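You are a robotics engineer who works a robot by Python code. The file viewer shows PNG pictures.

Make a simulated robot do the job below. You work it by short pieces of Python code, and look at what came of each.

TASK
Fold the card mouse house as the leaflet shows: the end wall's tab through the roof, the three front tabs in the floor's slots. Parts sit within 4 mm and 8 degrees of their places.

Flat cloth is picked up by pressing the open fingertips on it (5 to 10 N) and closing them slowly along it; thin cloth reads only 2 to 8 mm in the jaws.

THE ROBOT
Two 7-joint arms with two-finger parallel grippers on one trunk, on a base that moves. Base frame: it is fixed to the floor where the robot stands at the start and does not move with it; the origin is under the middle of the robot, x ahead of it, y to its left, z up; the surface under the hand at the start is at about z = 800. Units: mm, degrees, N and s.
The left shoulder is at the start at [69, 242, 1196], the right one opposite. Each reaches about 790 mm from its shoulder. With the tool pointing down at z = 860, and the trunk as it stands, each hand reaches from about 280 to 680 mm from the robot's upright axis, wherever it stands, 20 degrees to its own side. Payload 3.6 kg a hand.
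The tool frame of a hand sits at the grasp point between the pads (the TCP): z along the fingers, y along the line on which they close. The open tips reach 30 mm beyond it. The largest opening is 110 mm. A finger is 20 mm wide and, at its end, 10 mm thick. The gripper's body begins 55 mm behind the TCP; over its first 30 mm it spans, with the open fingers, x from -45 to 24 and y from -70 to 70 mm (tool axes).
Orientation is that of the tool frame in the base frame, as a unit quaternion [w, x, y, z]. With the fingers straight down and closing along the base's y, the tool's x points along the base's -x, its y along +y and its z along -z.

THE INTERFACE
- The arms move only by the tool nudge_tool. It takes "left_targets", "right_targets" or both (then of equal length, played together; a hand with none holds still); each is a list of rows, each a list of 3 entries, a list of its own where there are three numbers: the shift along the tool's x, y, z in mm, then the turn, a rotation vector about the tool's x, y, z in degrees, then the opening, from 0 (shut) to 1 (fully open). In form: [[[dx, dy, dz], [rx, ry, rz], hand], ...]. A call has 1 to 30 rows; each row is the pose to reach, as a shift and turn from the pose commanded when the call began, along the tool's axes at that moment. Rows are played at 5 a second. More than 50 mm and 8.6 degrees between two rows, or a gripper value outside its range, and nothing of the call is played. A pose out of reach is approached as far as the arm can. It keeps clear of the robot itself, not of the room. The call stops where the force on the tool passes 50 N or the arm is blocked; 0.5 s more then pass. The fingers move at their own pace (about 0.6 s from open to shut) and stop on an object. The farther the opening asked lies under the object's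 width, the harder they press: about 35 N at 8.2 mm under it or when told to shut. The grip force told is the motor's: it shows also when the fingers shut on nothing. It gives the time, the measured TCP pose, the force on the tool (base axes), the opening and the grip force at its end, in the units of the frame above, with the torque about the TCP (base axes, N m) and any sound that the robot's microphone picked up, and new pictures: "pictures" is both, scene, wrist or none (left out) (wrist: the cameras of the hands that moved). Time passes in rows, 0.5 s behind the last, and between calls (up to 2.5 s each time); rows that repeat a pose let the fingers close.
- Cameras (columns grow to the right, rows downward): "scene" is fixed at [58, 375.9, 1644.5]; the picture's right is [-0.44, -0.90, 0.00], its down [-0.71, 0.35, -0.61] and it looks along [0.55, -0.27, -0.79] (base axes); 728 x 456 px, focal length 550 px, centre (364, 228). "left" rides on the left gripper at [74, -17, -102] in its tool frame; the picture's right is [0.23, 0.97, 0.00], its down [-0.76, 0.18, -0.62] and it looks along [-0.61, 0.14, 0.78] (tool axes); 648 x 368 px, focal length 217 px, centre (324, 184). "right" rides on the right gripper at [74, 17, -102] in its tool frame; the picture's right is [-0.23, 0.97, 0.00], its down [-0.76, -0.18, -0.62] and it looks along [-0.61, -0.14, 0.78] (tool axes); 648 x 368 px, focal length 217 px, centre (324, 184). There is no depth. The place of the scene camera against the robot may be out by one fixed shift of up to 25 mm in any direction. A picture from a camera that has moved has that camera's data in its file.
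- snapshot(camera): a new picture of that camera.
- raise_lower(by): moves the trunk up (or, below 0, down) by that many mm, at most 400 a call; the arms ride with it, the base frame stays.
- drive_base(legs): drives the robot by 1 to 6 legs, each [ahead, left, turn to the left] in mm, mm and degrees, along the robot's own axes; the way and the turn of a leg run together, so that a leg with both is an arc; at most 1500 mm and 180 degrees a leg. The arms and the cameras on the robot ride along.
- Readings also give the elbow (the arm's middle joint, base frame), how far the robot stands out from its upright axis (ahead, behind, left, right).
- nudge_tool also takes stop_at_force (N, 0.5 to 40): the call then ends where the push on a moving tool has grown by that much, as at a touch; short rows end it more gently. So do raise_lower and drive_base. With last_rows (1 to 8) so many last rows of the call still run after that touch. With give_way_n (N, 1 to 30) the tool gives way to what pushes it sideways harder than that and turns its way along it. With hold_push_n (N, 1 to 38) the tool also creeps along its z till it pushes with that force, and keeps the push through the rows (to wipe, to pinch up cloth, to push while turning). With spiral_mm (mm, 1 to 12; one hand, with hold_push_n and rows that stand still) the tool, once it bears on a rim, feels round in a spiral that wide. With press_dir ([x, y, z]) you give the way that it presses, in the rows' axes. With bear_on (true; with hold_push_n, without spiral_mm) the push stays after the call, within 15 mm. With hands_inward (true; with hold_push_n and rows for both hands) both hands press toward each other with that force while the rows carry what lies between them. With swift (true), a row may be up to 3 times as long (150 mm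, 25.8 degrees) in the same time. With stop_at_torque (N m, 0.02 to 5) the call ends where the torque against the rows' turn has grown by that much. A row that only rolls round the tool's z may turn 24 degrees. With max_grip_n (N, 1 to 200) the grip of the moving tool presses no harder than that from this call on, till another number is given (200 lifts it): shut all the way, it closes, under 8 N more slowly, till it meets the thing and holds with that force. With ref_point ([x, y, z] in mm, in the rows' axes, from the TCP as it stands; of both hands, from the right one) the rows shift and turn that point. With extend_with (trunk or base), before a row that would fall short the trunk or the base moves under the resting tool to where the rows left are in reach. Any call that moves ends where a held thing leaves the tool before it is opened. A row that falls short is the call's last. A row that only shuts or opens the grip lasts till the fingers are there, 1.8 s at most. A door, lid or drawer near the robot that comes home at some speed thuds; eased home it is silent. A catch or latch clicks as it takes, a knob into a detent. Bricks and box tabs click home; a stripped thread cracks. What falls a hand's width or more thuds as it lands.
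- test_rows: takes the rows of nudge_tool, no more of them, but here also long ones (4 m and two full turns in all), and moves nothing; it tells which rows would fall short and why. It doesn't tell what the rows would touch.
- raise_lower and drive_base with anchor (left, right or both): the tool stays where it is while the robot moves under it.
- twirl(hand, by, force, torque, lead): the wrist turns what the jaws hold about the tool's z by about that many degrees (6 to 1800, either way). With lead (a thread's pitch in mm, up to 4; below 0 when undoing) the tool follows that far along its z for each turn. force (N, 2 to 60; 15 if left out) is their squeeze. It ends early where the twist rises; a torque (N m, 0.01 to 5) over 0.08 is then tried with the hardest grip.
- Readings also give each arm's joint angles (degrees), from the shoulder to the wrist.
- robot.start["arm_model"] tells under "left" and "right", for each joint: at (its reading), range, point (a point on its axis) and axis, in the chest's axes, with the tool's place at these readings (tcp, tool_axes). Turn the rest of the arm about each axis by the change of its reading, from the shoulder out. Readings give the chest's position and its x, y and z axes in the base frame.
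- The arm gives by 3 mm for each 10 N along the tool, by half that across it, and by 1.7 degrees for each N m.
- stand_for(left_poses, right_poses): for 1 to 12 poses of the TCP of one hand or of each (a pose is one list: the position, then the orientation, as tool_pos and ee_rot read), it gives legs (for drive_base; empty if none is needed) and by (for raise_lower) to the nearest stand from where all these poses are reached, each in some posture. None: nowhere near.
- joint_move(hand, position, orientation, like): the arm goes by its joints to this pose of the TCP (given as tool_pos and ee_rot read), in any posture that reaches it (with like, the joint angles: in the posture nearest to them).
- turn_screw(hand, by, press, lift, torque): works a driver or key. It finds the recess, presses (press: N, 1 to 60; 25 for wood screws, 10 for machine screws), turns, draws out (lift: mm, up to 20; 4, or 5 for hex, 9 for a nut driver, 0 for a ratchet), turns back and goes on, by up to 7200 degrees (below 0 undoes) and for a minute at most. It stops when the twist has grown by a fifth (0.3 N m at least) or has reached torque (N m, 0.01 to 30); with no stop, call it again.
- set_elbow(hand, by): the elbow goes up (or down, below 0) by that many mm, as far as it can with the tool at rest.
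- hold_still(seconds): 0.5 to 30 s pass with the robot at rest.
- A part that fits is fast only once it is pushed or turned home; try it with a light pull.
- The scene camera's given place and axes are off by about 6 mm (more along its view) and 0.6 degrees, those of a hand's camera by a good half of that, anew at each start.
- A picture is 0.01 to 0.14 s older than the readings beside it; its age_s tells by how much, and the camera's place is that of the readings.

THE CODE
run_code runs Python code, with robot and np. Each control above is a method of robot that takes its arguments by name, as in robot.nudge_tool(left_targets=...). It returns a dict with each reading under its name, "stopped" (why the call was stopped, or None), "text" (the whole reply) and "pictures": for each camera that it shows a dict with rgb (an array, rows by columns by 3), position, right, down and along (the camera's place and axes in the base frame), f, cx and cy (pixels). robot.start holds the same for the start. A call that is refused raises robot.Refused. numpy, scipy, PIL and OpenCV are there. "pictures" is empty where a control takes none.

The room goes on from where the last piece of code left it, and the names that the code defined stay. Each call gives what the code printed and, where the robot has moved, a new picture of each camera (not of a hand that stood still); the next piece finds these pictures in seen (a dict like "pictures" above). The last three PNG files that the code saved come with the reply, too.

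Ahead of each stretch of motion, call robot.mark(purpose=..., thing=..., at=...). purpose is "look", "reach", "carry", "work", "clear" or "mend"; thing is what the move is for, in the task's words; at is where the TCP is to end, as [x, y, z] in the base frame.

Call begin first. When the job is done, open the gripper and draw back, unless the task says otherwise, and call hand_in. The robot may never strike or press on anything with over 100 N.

Request:
begin()

```text
The code runs in /workdir/runs/start0.
time: 0.0
left_tool_pos: [356.0, 444.6, 1125.2]
left_ee_rot: [0.001, 0.0, 1.0, 0.0]
left_contact_force: [-0.1, -0.2, -0.6]
left_moment: [0.04, -0.01, 0.03]
left_grip_width: 110.0
left_grip_force: 0.1
left_joint angles: [65.9, 85.6, -33.0, 115.2, 160.9, -150.1, 92.3]
left_elbow: [115.0, 554.0, 1193.6]
right_tool_pos: [347.9, 33.2, 1094.4]
right_ee_rot: [0.0, 0.0, 1.0, 0.0]
right_contact_force: [-0.8, 0.3, -0.1]
right_moment: [0.02, -0.02, 0.0]
right_grip_width: 110.0
right_grip_force: 0.1
right_joint angles: [123.0, 7.6, -97.0, 108.1, 141.5, -95.2, 125.6]
right_elbow: [353.6, -253.9, 1324.8]
trunk travel left (down, up): [-312.0, 451.0]
robot x, y, heading: [4.3, 4.4, 0.0]
stands out: [427.0, 282.0, 617.0, 313.0]
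chest position: [50.5, -0.4, 1198.7]
chest axes: [[0.9905, 0.0, -0.1374], [0.0, 1.0, -0.0002], [0.1374, 0.0002, 0.9905]]
at 0 s; pictures: scene, right, left
```

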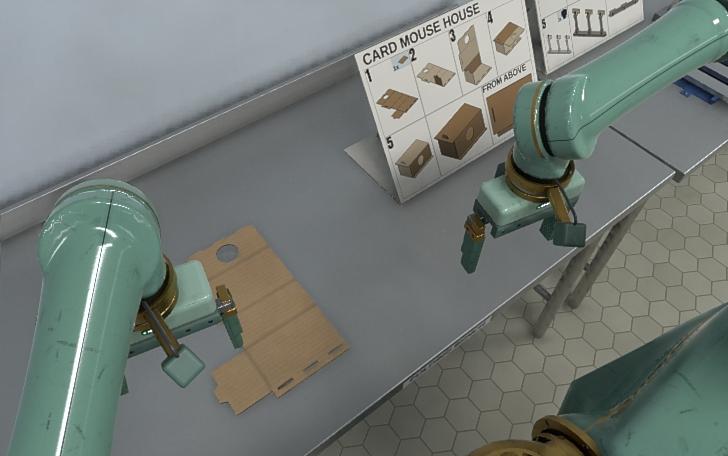

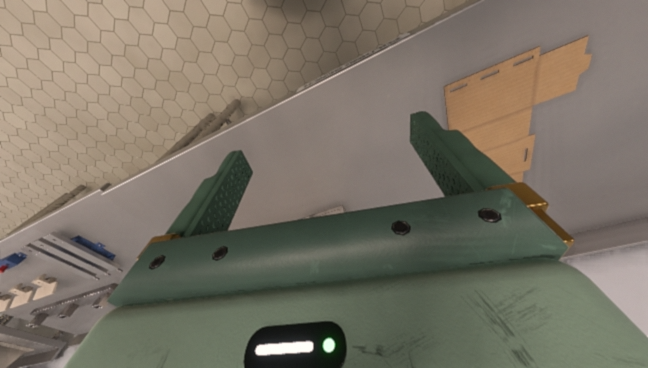

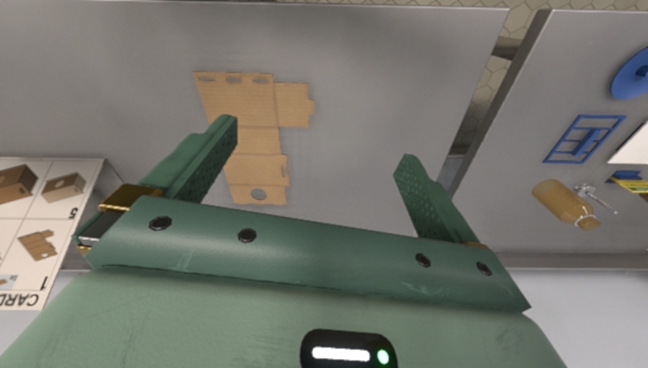

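```python
from PIL import Image
import cv2, json
st=robot.start
print(st.keys())
for k,v in st['pictures'].items():
    print(k,{a:b for a,b in v.items() if a!='rgb'})
def crop(p,box,s,name):
    im=Image.fromarray(p['rgb']).crop(box)
    im=im.resize((im.width*s,im.height*s),Image.BICUBIC); im.save(name)
P=st['pictures']
crop(P['scene'],(340,0,560,210),5,'a.png')
crop(P['scene'],(170,210,370,430),5,'b.png')
crop(P['left'],(170,55,340,220),6,'c.png')
print(st['arm_model'])
```

```text
dict_keys(['stopped', 'text', 'time', 'left_tool_pos', 'left_ee_rot', 'left_contact_force', 'left_moment', 'left_grip_width', 'left_grip_force', 'left_joint angles', 'left_elbow', 'right_tool_pos', 'right_ee_rot', 'right_contact_force', 'right_moment', 'right_grip_width', 'right_grip_force', 'right_joint angles', 'right_elbow', 'trunk travel left (down, up)', 'robot x, y, heading', 'stands out', 'chest position', 'chest axes', 'pictures', 'arm_model'])
scene {'position': array([  58. ,  375.9, 1644.5]), 'right': array([-0.4387, -0.8986,  0.    ]), 'down': array([-0.7127,  0.348 , -0.6091]), 'along': array([ 0.5473, -0.2672, -0.7931]), 'f': 550.3, 'cx': 364.0, 'cy': 228.0, 'age_s': 0.064}
right {'position': array([ 273.6,   49.5, 1194.8]), 'right': array([0.2277, 0.9738, 0.0012]), 'down': array([ 0.7611, -0.1787,  0.6235]), 'along': array([ 0.6074, -0.1411, -0.7819]), 'f': 217.3, 'cx': 324.0, 'cy': 184.0, 'age_s': 0.037}
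left {'position': array([ 283.8,  427.8, 1227. ]), 'right': array([-0.2271,  0.9738, -0.0013]), 'down': array([0.7624, 0.1786, 0.6219]), 'along': array([ 0.6059,  0.1403, -0.7831]), 'f': 217.3, 'cx': 324.0, 'cy': 184.0, 'age_s': 0.044}
{'left': {'at': [65.86, 85.64, -33.02, 115.22, 160.95, -150.12, 92.27], 'range': [[-66.0, 170.0], [-23.0, 147.0], [-147.0, 147.0], [2.0, 144.0], [-164.0, 164.0], [-164.0, 164.0], [-172.0, 172.0]], 'point': [[19.4, 173.4, 0.2], [19.4, 241.4, 0.3], [25.9, 334.8, -2.6], [65.5, 551.3, 6.5], [145.0, 534.5, 58.9], [287.7, 443.9, 157.8], [295.3, 444.0, 103.3]], 'axis': [[0.0, -1.0, -0.0002], [0.4086, -0.0002, 0.9127], [-0.0694, -0.9971, 0.0309], [0.5405, -0.0636, -0.839], [-0.729, 0.4624, -0.5047], [-0.9257, 0.0334, 0.3767], [-0.1372, -0.0003, 0.9905]], 'slides': [False, False, False, False, False, False, False], 'tcp': [313.8, 444.0, -30.4], 'tool_axes': [[-0.9905, -0.0009, -0.1372], [-0.0009, 1.0, 0.0001], [0.1372, 0.0003, -0.9905]]}, 'right': {'at': [122.96, 7.58, -96.96, 108.14, 141.53, -95.18, 125.6], 'range': [[-66.0, 170.0], [-23.0, 147.0], [-147.0, 147.0], [2.0, 144.0], [-164.0, 164.0], [-164.0, 164.0], [-172.0, 172.0]], 'point': [[19.4, -174.0, 0.2], [19.4, -242.0, 0.2], [97.3, -254.3, 50.7], [284.0, -254.5, 167.6], [300.2, -159.3, 164.2], [282.2, 31.9, 125.7], [289.8, 31.9, 71.2]], 'axis': [[0.0, -1.0, -0.0002], [0.5444, 0.0002, -0.8388], [0.8315, -0.1321, 0.5396], [-0.527, 0.1199, 0.8414], [-0.0918, 0.9762, -0.1966], [0.7665, 0.5044, -0.3976], [0.1385, 0.0005, -0.9904]], 'slides': [False, False, False, False, False, False, False], 'tcp': [308.5, 32.0, -62.5], 'tool_axes': [[-0.9904, -0.0001, -0.1385], [-0.0002, 1.0, 0.0005], [0.1385, 0.0005, -0.9904]]}}
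at 0 s; pictures: a.png, b.png, c.png
```

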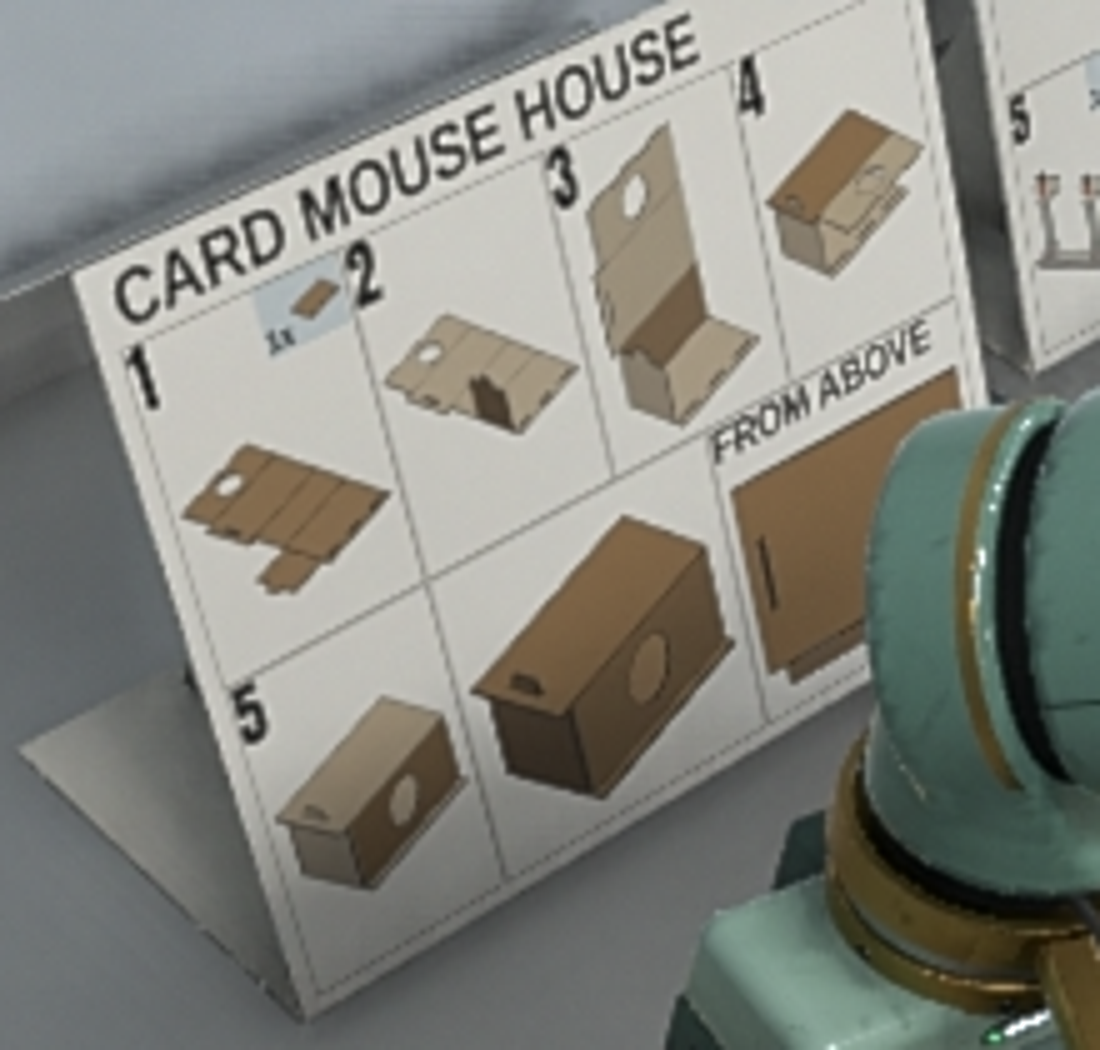

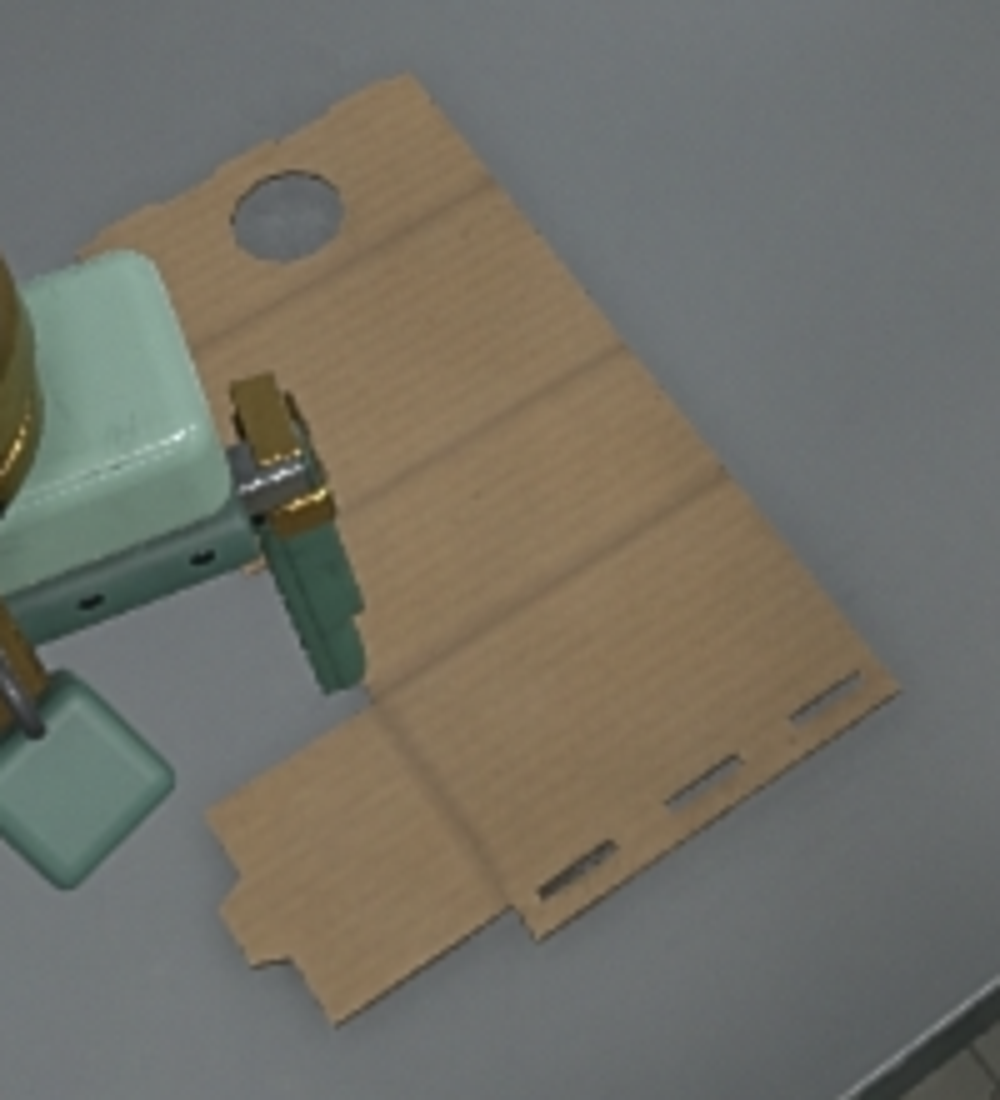

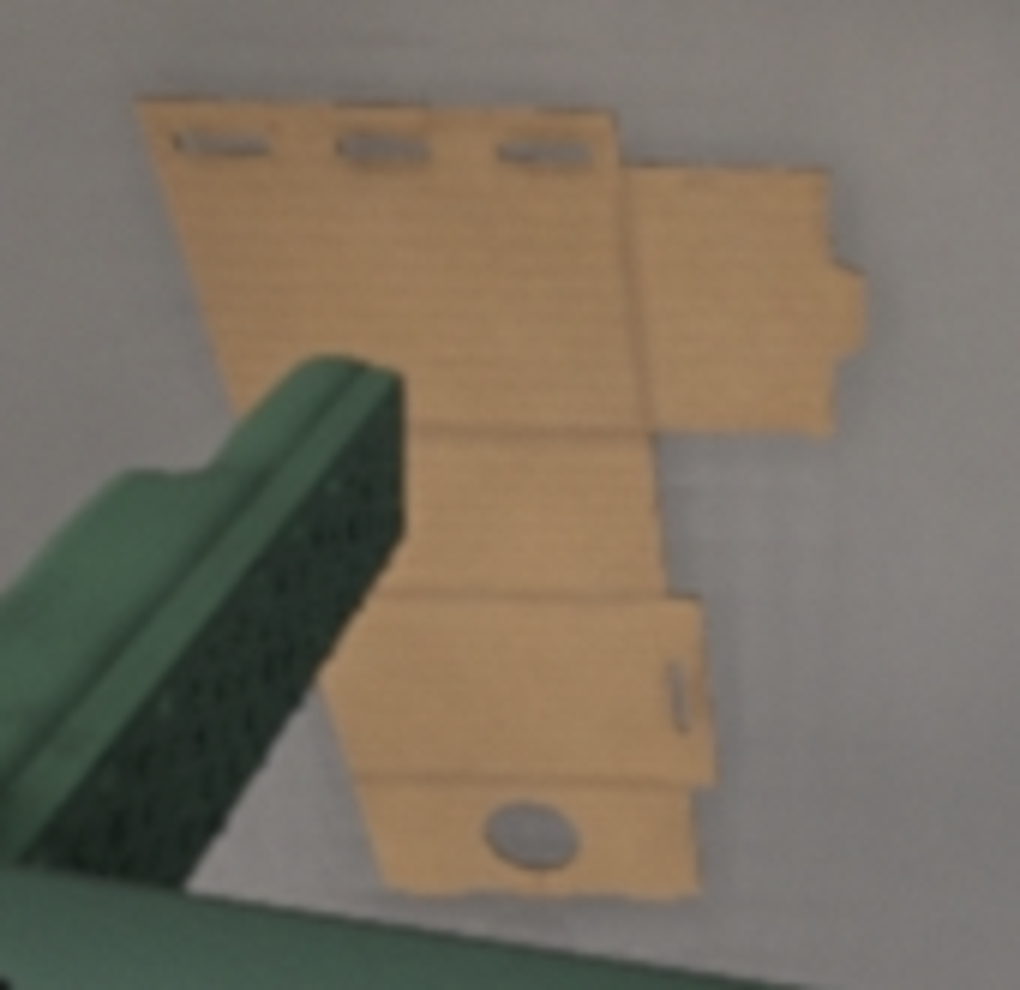

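```python
from scipy.spatial.transform import Rotation as Rot
def avg(cam,n=8):
    ps=[robot.snapshot(camera=cam)['pictures'][cam] for i in range(n)]
    p=dict(ps[-1]); p['rgb']=np.mean([q['rgb'].astype(float) for q in ps],0).round().astype(np.uint8)
    for k in ['position','right','down','along']: p[k]=np.mean([q[k] for q in ps],0)
    return p
def proj(p,X):
    d=np.asarray(X,float)-p['position']
    z=d@p['along']
    return np.stack([p['cx']+p['f']*(d@p['right'])/z,p['cy']+p['f']*(d@p['down'])/z],-1)
def ray(p,u,v):
    d=p['along']+p['right']*(u-p['cx'])/p['f']+p['down']*(v-p['cy'])/p['f']
    return d/np.linalg.norm(d)
def onz(p,u,v,z):
    d=ray(p,u,v); return p['position']+d*(z-p['position'][2])/d[2]
def tri(obs):
    A=np.zeros((3,3));b=np.zeros(3)
    for p,u,v in obs:
        d=ray(p,u,v);M=np.eye(3)-np.outer(d,d);A+=M;b+=M@p['position']
    X=np.linalg.solve(A,b)
    return X,[ (proj(p,X)-[u,v]).round(1) for p,u,v in obs]
def rect(p,z,x0,x1,y0,y1,s,name=None,grid=20):
    # picture: up = +x, left = +y
    H=int((x1-x0)*s);W=int((y1-y0)*s)
    xs=x1-(np.arange(H)+.5)/s; ys=y1-(np.arange(W)+.5)/s
    X=np.stack(np.broadcast_arrays(xs[:,None],ys[None,:],np.full((H,W),z)),-1)
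    uv=proj(p,X).astype(np.float32)-0.5
    im=cv2.remap(p['rgb'],uv[...,0],uv[...,1],cv2.INTER_CUBIC)
    im=np.ascontiguousarray(im)
    if grid:
        ov=im.copy()
        for x in range(int(np.ceil(x0/grid))*grid,int(x1),grid):
            r=int((x1-x)*s);cv2.line(ov,(0,r),(W,r),(0,255,255),1)
        for y in range(int(np.ceil(y0/grid))*grid,int(y1),grid):
            c=int((y1-y)*s);cv2.line(ov,(c,0),(c,H),(0,255,255),1)
        im=cv2.addWeighted(im,.8,ov,.2,0)
        for x in range(int(np.ceil(x0/grid))*grid,int(x1),grid):
            cv2.putText(im,str(x),(2,int((x1-x)*s)-2),0,.4,(255,255,0),1)
        for y in range(int(np.ceil(y0/grid))*grid,int(y1),grid):
            cv2.putText(im,str(y),(int((y1-y)*s)+2,12),0,.4,(255,255,0),1)
    if name: Image.fromarray(im).save(name)
    return im
S0=avg('scene');L0=avg('left');R0=avg('right')
# corner near right of floor
print(tri([(S0,170+903/5,210+688/5),(L0,170+135/6,55+97/6),(R0,444,86)]))
print(tri([(S0,170+540/5,210+940/5),(L0,170+615/6,55+112/6),(R0,540,47)]))
print(tri([(S0,170+288/5,210+216/5),(L0,170+532/6,55+836/6)]))
rect(S0,803,280,720,160,520,2.5,'a.png')
rect(L0,803,280,720,160,520,2.5,'b.png')
crop(S0,(365,10,535,190),6,'c.png')
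```

```text
(array([416.86174104, 223.03060372, 810.3929805 ]), [array([1.1, 2.3]), array([-0.1,  1.2]), array([0.4, 1.3])])
(array([390.48497103, 358.8860105 , 809.75412857]), [array([1.3, 2.2]), array([-0.2,  1.9]), array([0.7, 0.4])])
(array([717.92036962, 342.93212558, 770.80950043]), [array([1.9, 0.9]), array([0.8, 1.1])])
at 0 s; pictures: a.png, b.png, c.png
```

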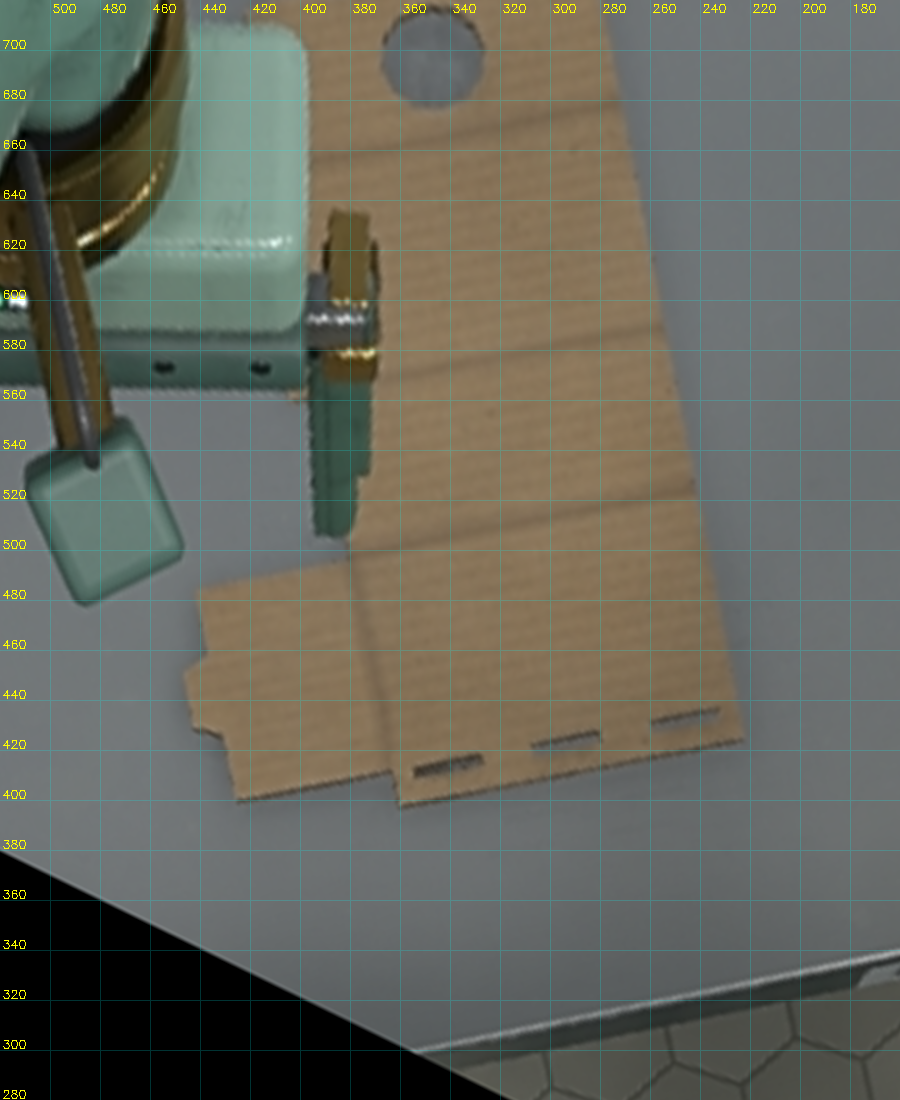

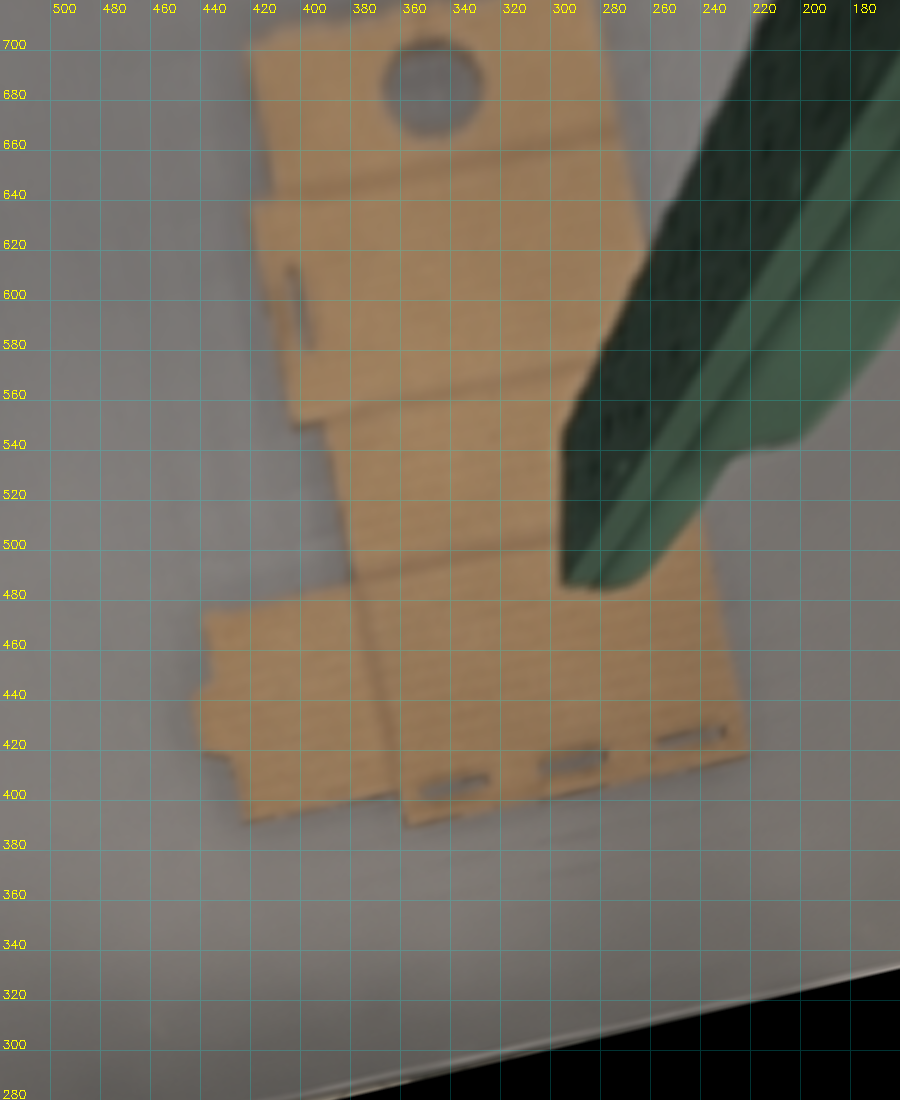

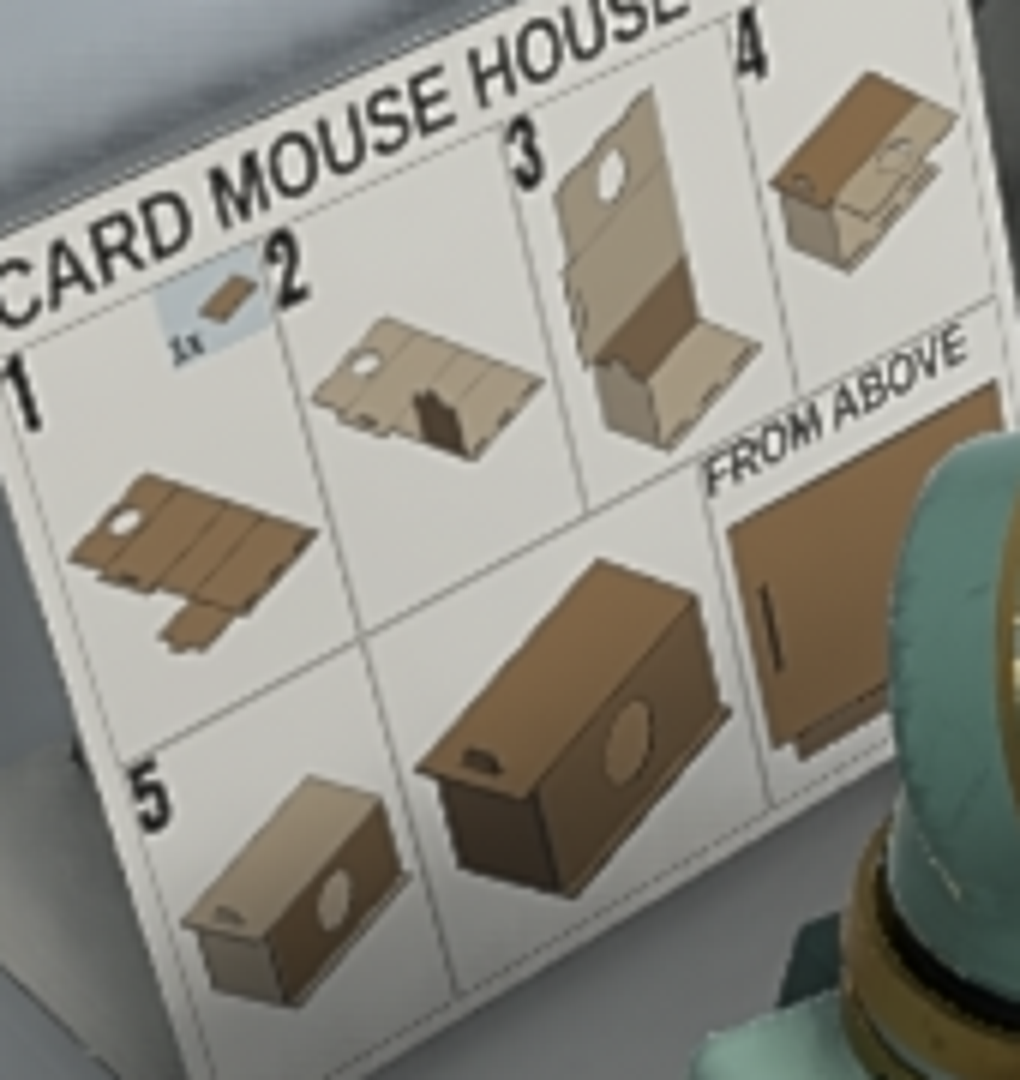

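```python
def crope(p,box,s,name,gain=1.0,rot=0):
    a=p['rgb'][box[1]:box[3],box[0]:box[2]].astype(float)
    lo,hi=np.percentile(a,0.5),np.percentile(a,99.8)
    a=np.clip((a-lo)/(hi-lo),0,1)**gain*255
    im=Image.fromarray(a.astype(np.uint8)); im=im.resize((im.width*s,im.height*s),Image.LANCZOS)
    if rot: im=im.rotate(rot,expand=True)
    im.save(name)
crope(R0,(430,20,610,200),6,'a.png')
crope(S0,(200,320,360,430),7,'b.png')
crope(S0,(175,210,305,310),8,'c.png')
```

```text
at 0 s; pictures: a.png, b.png, c.png
```

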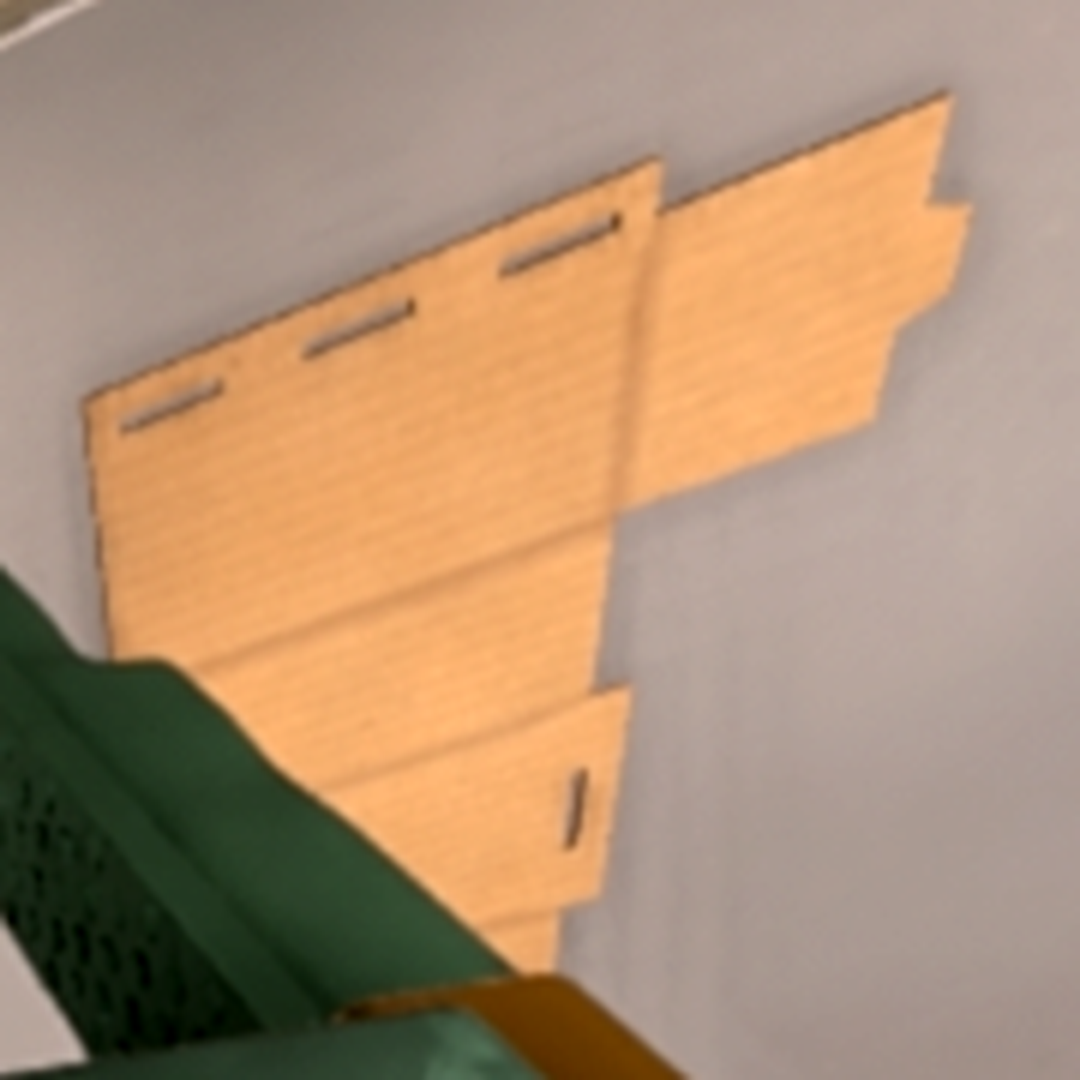

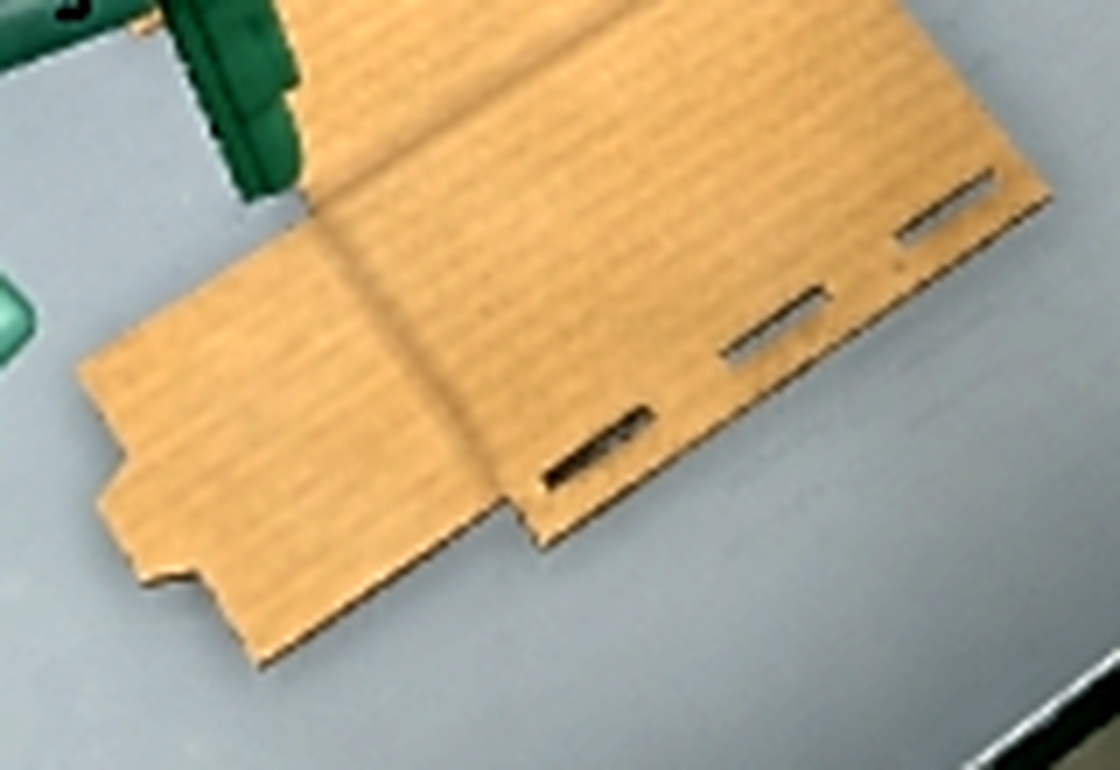

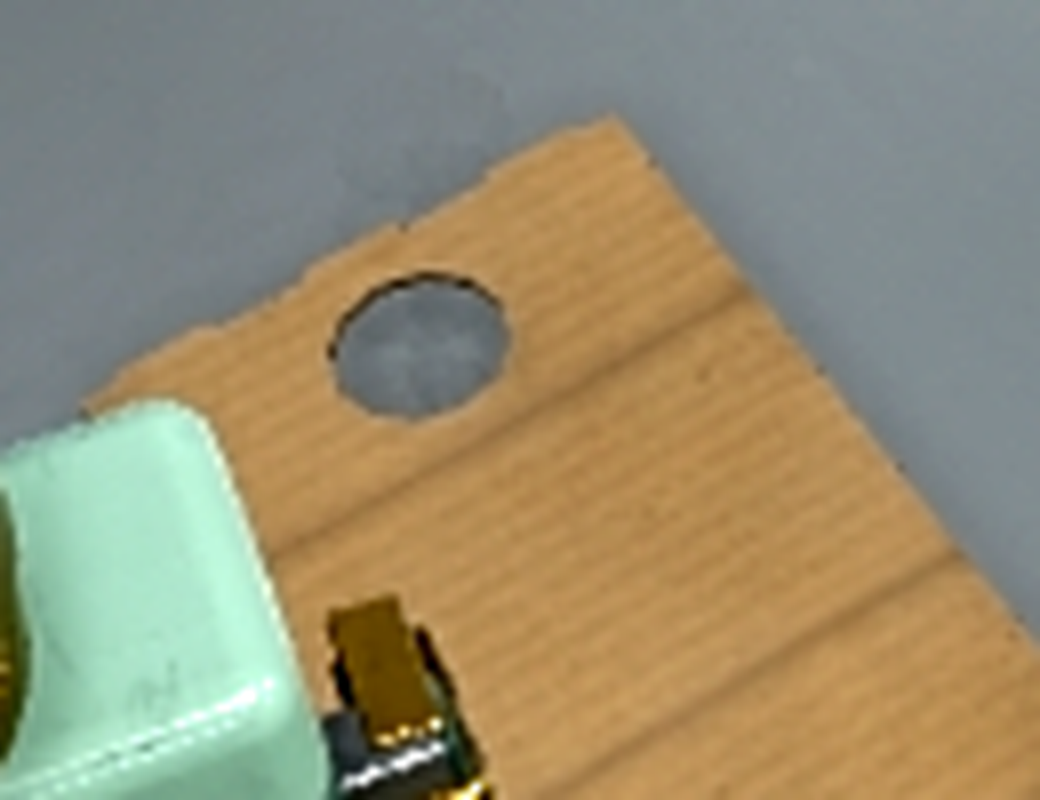

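```python
from scipy.optimize import least_squares
AM=st['arm_model']
def q2R(q): return Rot.from_quat([q[1],q[2],q[3],q[0]]).as_matrix()
def R2q(R):
    q=Rot.from_matrix(R).as_quat(); return [float(q[3]),float(q[0]),float(q[1]),float(q[2])]
def rv(ax,deg): 
    ax=np.asarray(ax,float); return Rot.from_rotvec(ax/np.linalg.norm(ax)*np.radians(deg)).as_matrix()
def fk(h,q,chest):
    m=AM[h];R=np.eye(3);t=np.zeros(3);pts=[]
    for i in range(7):
        p=np.array(m['point'][i]);Ri=rv(m['axis'][i],q[i]-m['at'][i])
        pts.append(R@p+t)
        t=R@(p-Ri@p)+t;R=R@Ri
    cp,cR=chest
    return cp+cR@(R@np.array(m['tcp'])+t), cR@R@np.array(m['tool_axes']).T, np.array([cp+cR@p for p in pts])
def chest_of(r): return np.array(r['chest position']),np.array(r['chest axes']).T
for h in ['left','right']:
    p,R,pts=fk(h,st[h+'_joint angles'],chest_of(st)); print(p,R.round(2),pts.round())
def ik(h,p,R,chest,q0,w=0.02):
    rg=np.array(AM[h]['range'])
    def f(q):
        a,B,_=fk(h,q,chest)
        return np.r_[a-p,Rot.from_matrix(B@R.T).as_rotvec()*200,w*(q-q0)]
    s=least_squares(f,np.clip(q0,rg[:,0]+3.1,rg[:,1]-3.1),bounds=(rg[:,0]+3,rg[:,1]-3))
    return s.x,np.linalg.norm(s.fun[:6])
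Z=np.array([0,0,1.])
def setcard(o,ang):
    global O,U,V,CA
    O=np.array(o,float);CA=ang;a=np.radians(ang);U=np.array([np.cos(a),np.sin(a),0]);V=np.array([-np.sin(a),np.cos(a),0])
def C(u,v,z): return O+u*U+v*V+z*Z
def toC(X): 
    d=np.asarray(X)-O; return np.array([d@U,d@V,d@Z])
setcard([488,378,800],11)
def frame(z,x):
    z=np.array(z,float);z/=np.linalg.norm(z);x=np.array(x,float);x=x-(x@z)*z;x/=np.linalg.norm(x);return np.stack([x,np.cross(z,x),z],1)
cs=lambda d:np.cos(np.radians(d)); sn=lambda d:np.sin(np.radians(d))
RH=frame(cs(37)*V-sn(37)*Z,Z)
def pose(p,R): return [float(a) for a in p]+R2q(R)
for sgn in (1,-1):
    RL=frame(-Z,sgn*V)
    Rr=rv(-V,60)
    LP=[pose(C(-45,50,32),RL),pose(C(110,12,32),RL),pose(O+Rr@(C(110,12,32)-O),Rr@RL),pose(C(10,0,90),frame(-V,Z))]
    print(sgn,robot.stand_for(left_poses=LP,right_poses=[pose(C(-45,-145,28),RH)]*4))
crope(S0,(400,150,728,456),3,'a.png')
crope(R0,(0,0,400,300),3,'b.png')
```

```text
[ 357.43974538  443.53949347 1125.61556341] [[-1. -0.  0.]
 [-0.  1. -0.]
 [-0. -0. -1.]] [[  70.  173. 1196.]
 [  70.  241. 1196.]
 [  76.  334. 1192.]
 [ 116.  551. 1196.]
 [ 202.  534. 1237.]
 [ 357.  444. 1316.]
 [ 357.  444. 1261.]]
[ 348.04146919   31.4044101  1094.51779028] [[-1.  0.  0.]
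 [ 0.  1. -0.]
 [-0. -0. -1.]] [[  70. -174. 1196.]
 [  70. -242. 1196.]
 [ 154. -255. 1236.]
 [ 355. -255. 1326.]
 [ 370. -160. 1320.]
 [ 348.   31. 1285.]
 [ 348.   31. 1230.]]
1 {'stopped': None, 'text': 'legs: [[75.0, 150.0, 0.0]]\nby: 0.0', 'legs': [[75.0, 150.0, 0.0]], 'by': 0.0, 'pictures': {}}
-1 {'stopped': None, 'text': 'legs: [[75.0, 150.0, 0.0]]\nby: 0.0', 'legs': [[75.0, 150.0, 0.0]], 'by': 0.0, 'pictures': {}}
at 0 s; pictures: scene, a.png, b.png
```

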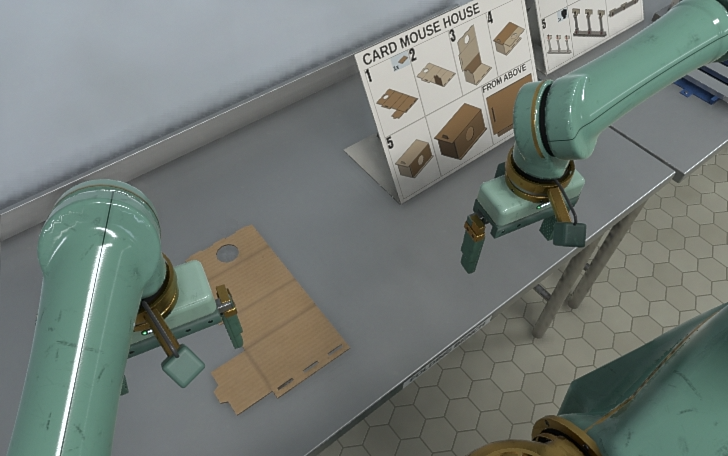

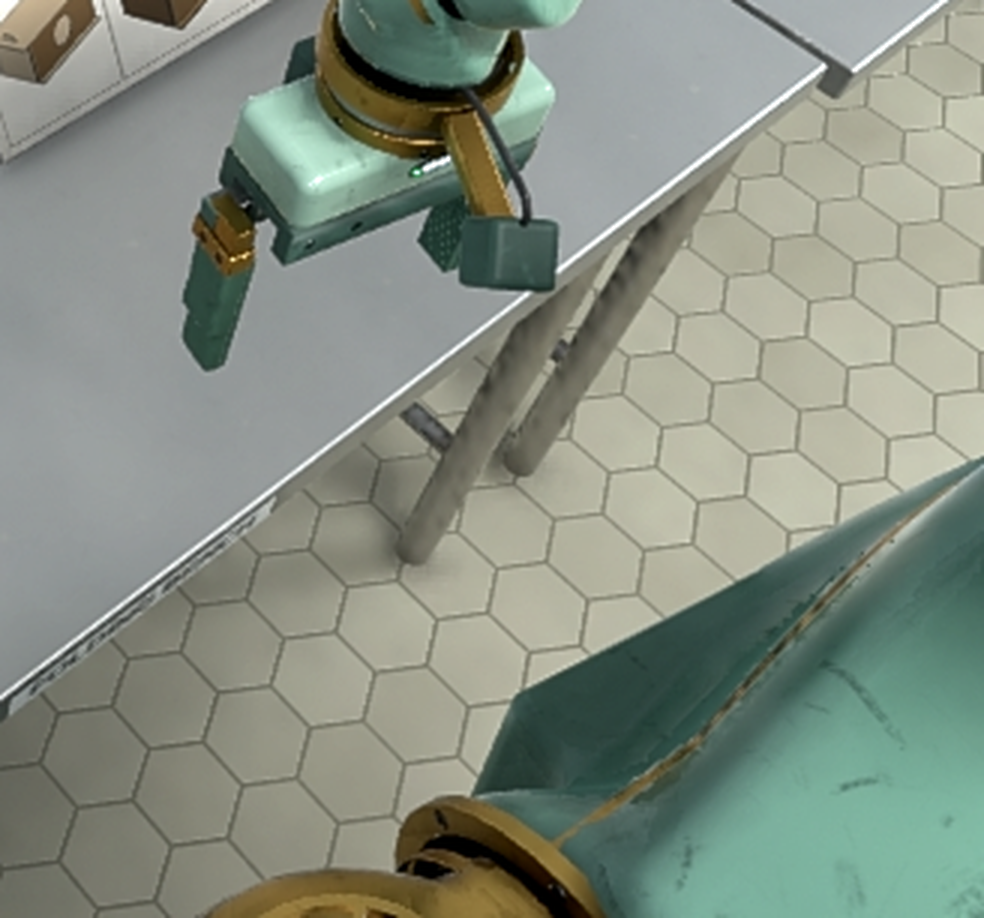

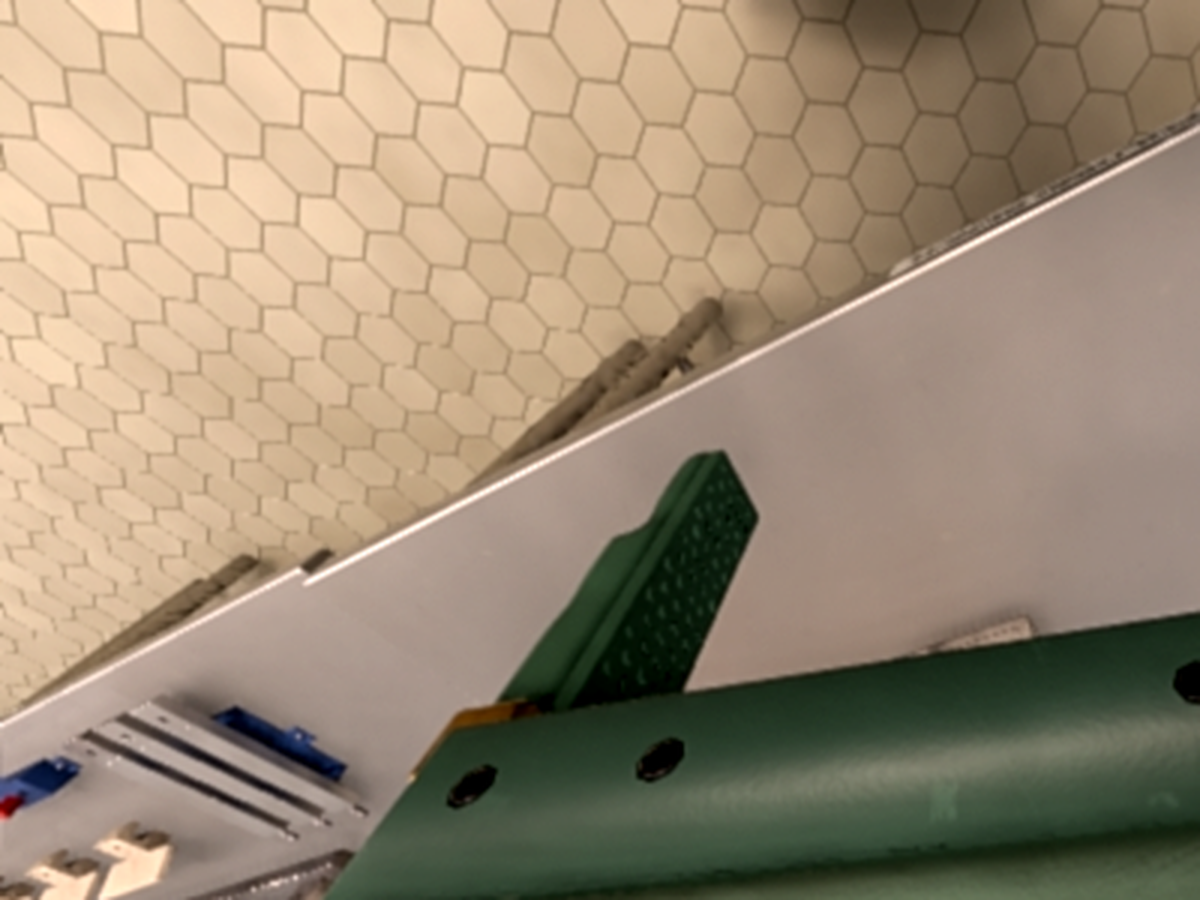

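```python
from scipy.spatial.transform import Slerp
def chest_for(D,vc,head,dz):
    b=C(-D,vc,0);b[2]=0;Rz=rv(Z,head);cp,cR=chest_of(st)
    return b+Rz@(cp-np.array([4.3,4.4,0]))+dz*Z,Rz@cR
def follow(h,poses,chest,q,n=8,show=True):
    q=np.array(q,float);p0,R0_,_=fk(h,q,chest)
    for p,R in poses:
        sl=Slerp([0,1],Rot.from_matrix([R0_,R]));em=0
        for t in np.linspace(0,1,n+1)[1:]:
            q,e=ik(h,p0+(p-p0)*t,sl(t).as_matrix(),chest,q);em=max(em,e)
        if show: print('  ',h,q.round(),'err %.1f max %.1f'%(e,em),'elbow',toC(fk(h,q,chest)[2][3]).round())
        p0,R0_=p,R
    return q
for D,dz in [(480,0),(480,-100)]:
    ch=chest_for(D,-60,11,dz);print(D,dz,C(-D,-60,0))
    follow('right',[(C(-45,-145,28),RH)],ch,st['right_joint angles'])
    for sgn in (1,-1):
        print(' sgn',sgn)
        RL=frame(-Z,sgn*V);Rr=rv(-V,60)
        follow('left',[(C(-45,50,32),RL),(C(110,12,32),RL),(O+Rr@(C(110,12,32)-O),Rr@RL),(C(10,0,90),frame(-V-.2*Z,sgn*Z)),(C(-100,-30,70),frame(-V-Z,sgn*Z))],ch,st['left_joint angles'])
```

```text
480 0 [ 28.26749167 227.51405121 800.        ]
   right [ 66.  44. -94.  95. 128. -37. 117.] err 0.0 max 0.0 elbow [-208. -502.  265.]
 sgn 1
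   left [  34.   12.  -37.  101.   89. -150.   15.] err 0.0 max 0.0 elbow [-256.  226.  130.]
   left [  62.   -3.  -39.   45.   66. -113.  -24.] err 0.0 max 0.0 elbow [-149.  140.  233.]
   left [ 36.  21. -59. 114.  12. -97.   2.] err 0.0 max 0.0 elbow [-261.  264.  137.]
   left [  90.   31. -132.   78. -130.  -58.   51.] err 0.0 max 0.0 elbow [-141.  317.  337.]
   left [ 106.   27. -140.  114. -138.   -0.   33.] err 0.0 max 0.0 elbow [-128.  303.  413.]
 sgn -1
   left [ 111.   12. -144.   97.  119.  -44.  169.] err 14.6 max 14.6 elbow [-108.  223.  444.]
   left [  94.   -1. -132.   45.  139.  -69.  148.] err 0.0 max 7.3 elbow [-105.  151.  358.]
   left [ 122.   12. -144.   96.   91.  -28.  169.] err 148.2 max 148.2 elbow [-123.  227.  499.]
   left [ 41.  30. -47.  78. -76.  69.  72.] err 0.0 max 22.2 elbow [-245.  316.  173.]
   left [  46.   39.  -65.  114. -124.   64.  131.] err 0.0 max 0.0 elbow [-246.  355.  201.]
480 -100 [ 28.26749167 227.51405121 800.        ]
   right [ 82.  49. -98. 108. 127. -38. 132.] err 0.0 max 0.0 elbow [-200. -525.  229.]
 sgn 1
   left [  54.   22.  -50.  109.  126. -161.   44.] err 0.0 max 0.0 elbow [-186.  274.  105.]
   left [  66.   -3.  -34.   57.   83. -140.   -5.] err 0.0 max 0.0 elbow [-137.  147.  154.]
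   left [  47.   19.  -56.  124.   33. -119.    7.] err 0.0 max 0.0 elbow [-211.  257.   72.]
   left [ 105.   36. -134.   93. -132.  -51.   57.] err 0.0 max 0.0 elbow [-151.  345.  308.]
   left [ 126.   26. -144.  124. -159.   -5.   70.] err 0.0 max 0.0 elbow [-151.  299.  412.]
 sgn -1
   left [ 128.   12. -144.  108.  130.  -48.  169.] err 5.3 max 5.3 elbow [-137.  227.  432.]
   left [ 110.    2. -135.   57.  148.  -73.  151.] err 0.0 max 0.0 elbow [-104.  166.  340.]
   left [ 140.   12. -144.  105.  102.  -32.  169.] err 130.1 max 130.1 elbow [-169.  225.  485.]
   left [ 55.  41. -59.  93. -62.  57.  86.] err 0.0 max 0.0 elbow [-219.  363.  137.]
   left [  74.   45.  -82.  124. -111.   56.  147.] err 0.0 max 0.0 elbow [-193.  379.  205.]
at 0 s; pictures: none, as the robot has not moved
```

```python
robot.mark(purpose='reach',thing='card mouse house blank',at=[290,727,1125])
r=robot.drive_base(legs=[[42,220,11]])
print(r['text'])
p=r['pictures']['scene'];print({a:b for a,b in p.items() if a!='rgb'})
```

```text
time: 2.2
left_tool_pos: [284.1, 727.8, 1124.3]
left_ee_rot: [-0.001, -0.096, 0.995, -0.001]
left_contact_force: [0.0, -0.5, -0.1]
left_moment: [0.0, 0.01, 0.02]
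left_grip_width: 110.0
left_grip_force: 0.0
left_joint angles: [65.9, 85.7, -33.0, 115.3, 161.1, -150.2, 92.3]
left_elbow: [28.5, 785.5, 1196.1]
right_tool_pos: [353.2, 321.6, 1093.1]
right_ee_rot: [0.0, -0.095, 0.995, 0.0]
right_contact_force: [-0.1, 0.5, 0.1]
right_moment: [-0.02, 0.0, -0.02]
right_grip_width: 110.0
right_grip_force: 0.1
right_joint angles: [123.0, 7.6, -97.0, 108.2, 141.5, -95.1, 125.6]
right_elbow: [414.4, 42.4, 1323.5]
trunk travel left (down, up): [-312.0, 451.0]
robot x, y, heading: [18.1, 221.9, 11.2]
stands out: [427.0, 316.0, 618.0, 312.0]
chest position: [67.5, 234.5, 1198.9]
chest axes: [[0.9722, 0.1893, -0.1376], [-0.1912, 0.9816, -0.0009], [0.1349, 0.0271, 0.9905]]
{'position': array([  58. ,  375.9, 1644.5]), 'right': array([-0.4387, -0.8986,  0.    ]), 'down': array([-0.7127,  0.348 , -0.6091]), 'along': array([ 0.5473, -0.2672, -0.7931]), 'f': 550.3, 'cx': 364.0, 'cy': 228.0, 'age_s': 0.064}
at 2 s; pictures: scene, right, left
```

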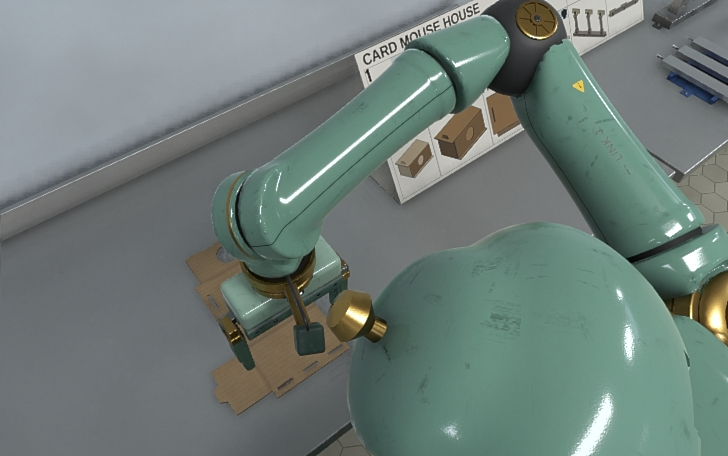

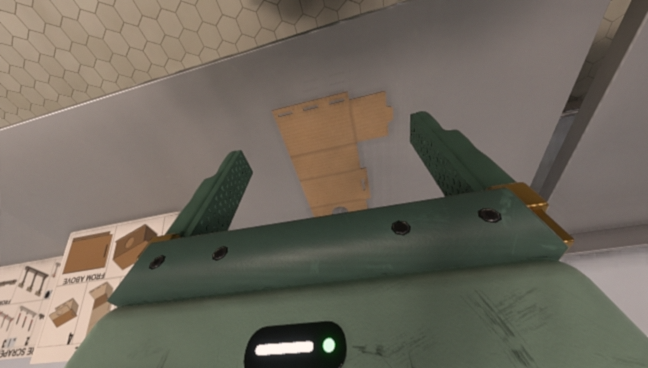

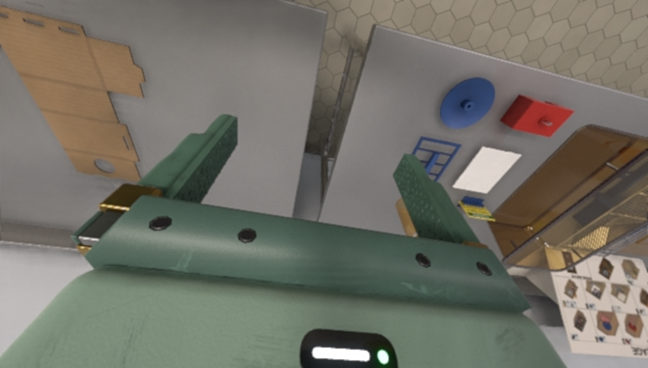

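```python
cur=r
L1=avg('left');R1=avg('right');S1=avg('scene')
crope(R1,(260,80,410,230),7,'a.png')
crope(L1,(0,0,160,190),6,'b.png')
crope(R1,(50,200,190,310),7,'c.png',rot=180)
for p in (L1,R1): print({a:b for a,b in p.items() if a!='rgb'})
print(robot.snapshot(camera='left').keys())
```

```text
{'position': array([ 216.2,  697. , 1226.1]), 'right': array([-4.098e-01,  9.122e-01, -6.000e-04]), 'down': array([0.7148, 0.3215, 0.6209]), 'along': array([ 0.5666,  0.2541, -0.7839]), 'f': 217.3, 'cx': 324.0, 'cy': 184.0, 'age_s': 0.044}
{'position': array([ 278.8,  325.6, 1194.7]), 'right': array([ 0.036 ,  0.9993, -0.001 ]), 'down': array([ 0.781 , -0.0275,  0.624 ]), 'along': array([ 0.6235, -0.0232, -0.7814]), 'f': 217.3, 'cx': 324.0, 'cy': 184.0, 'age_s': 0.038}
dict_keys(['stopped', 'text', 'taken', 'pictures'])
at 2 s; pictures: a.png, b.png, c.png
```

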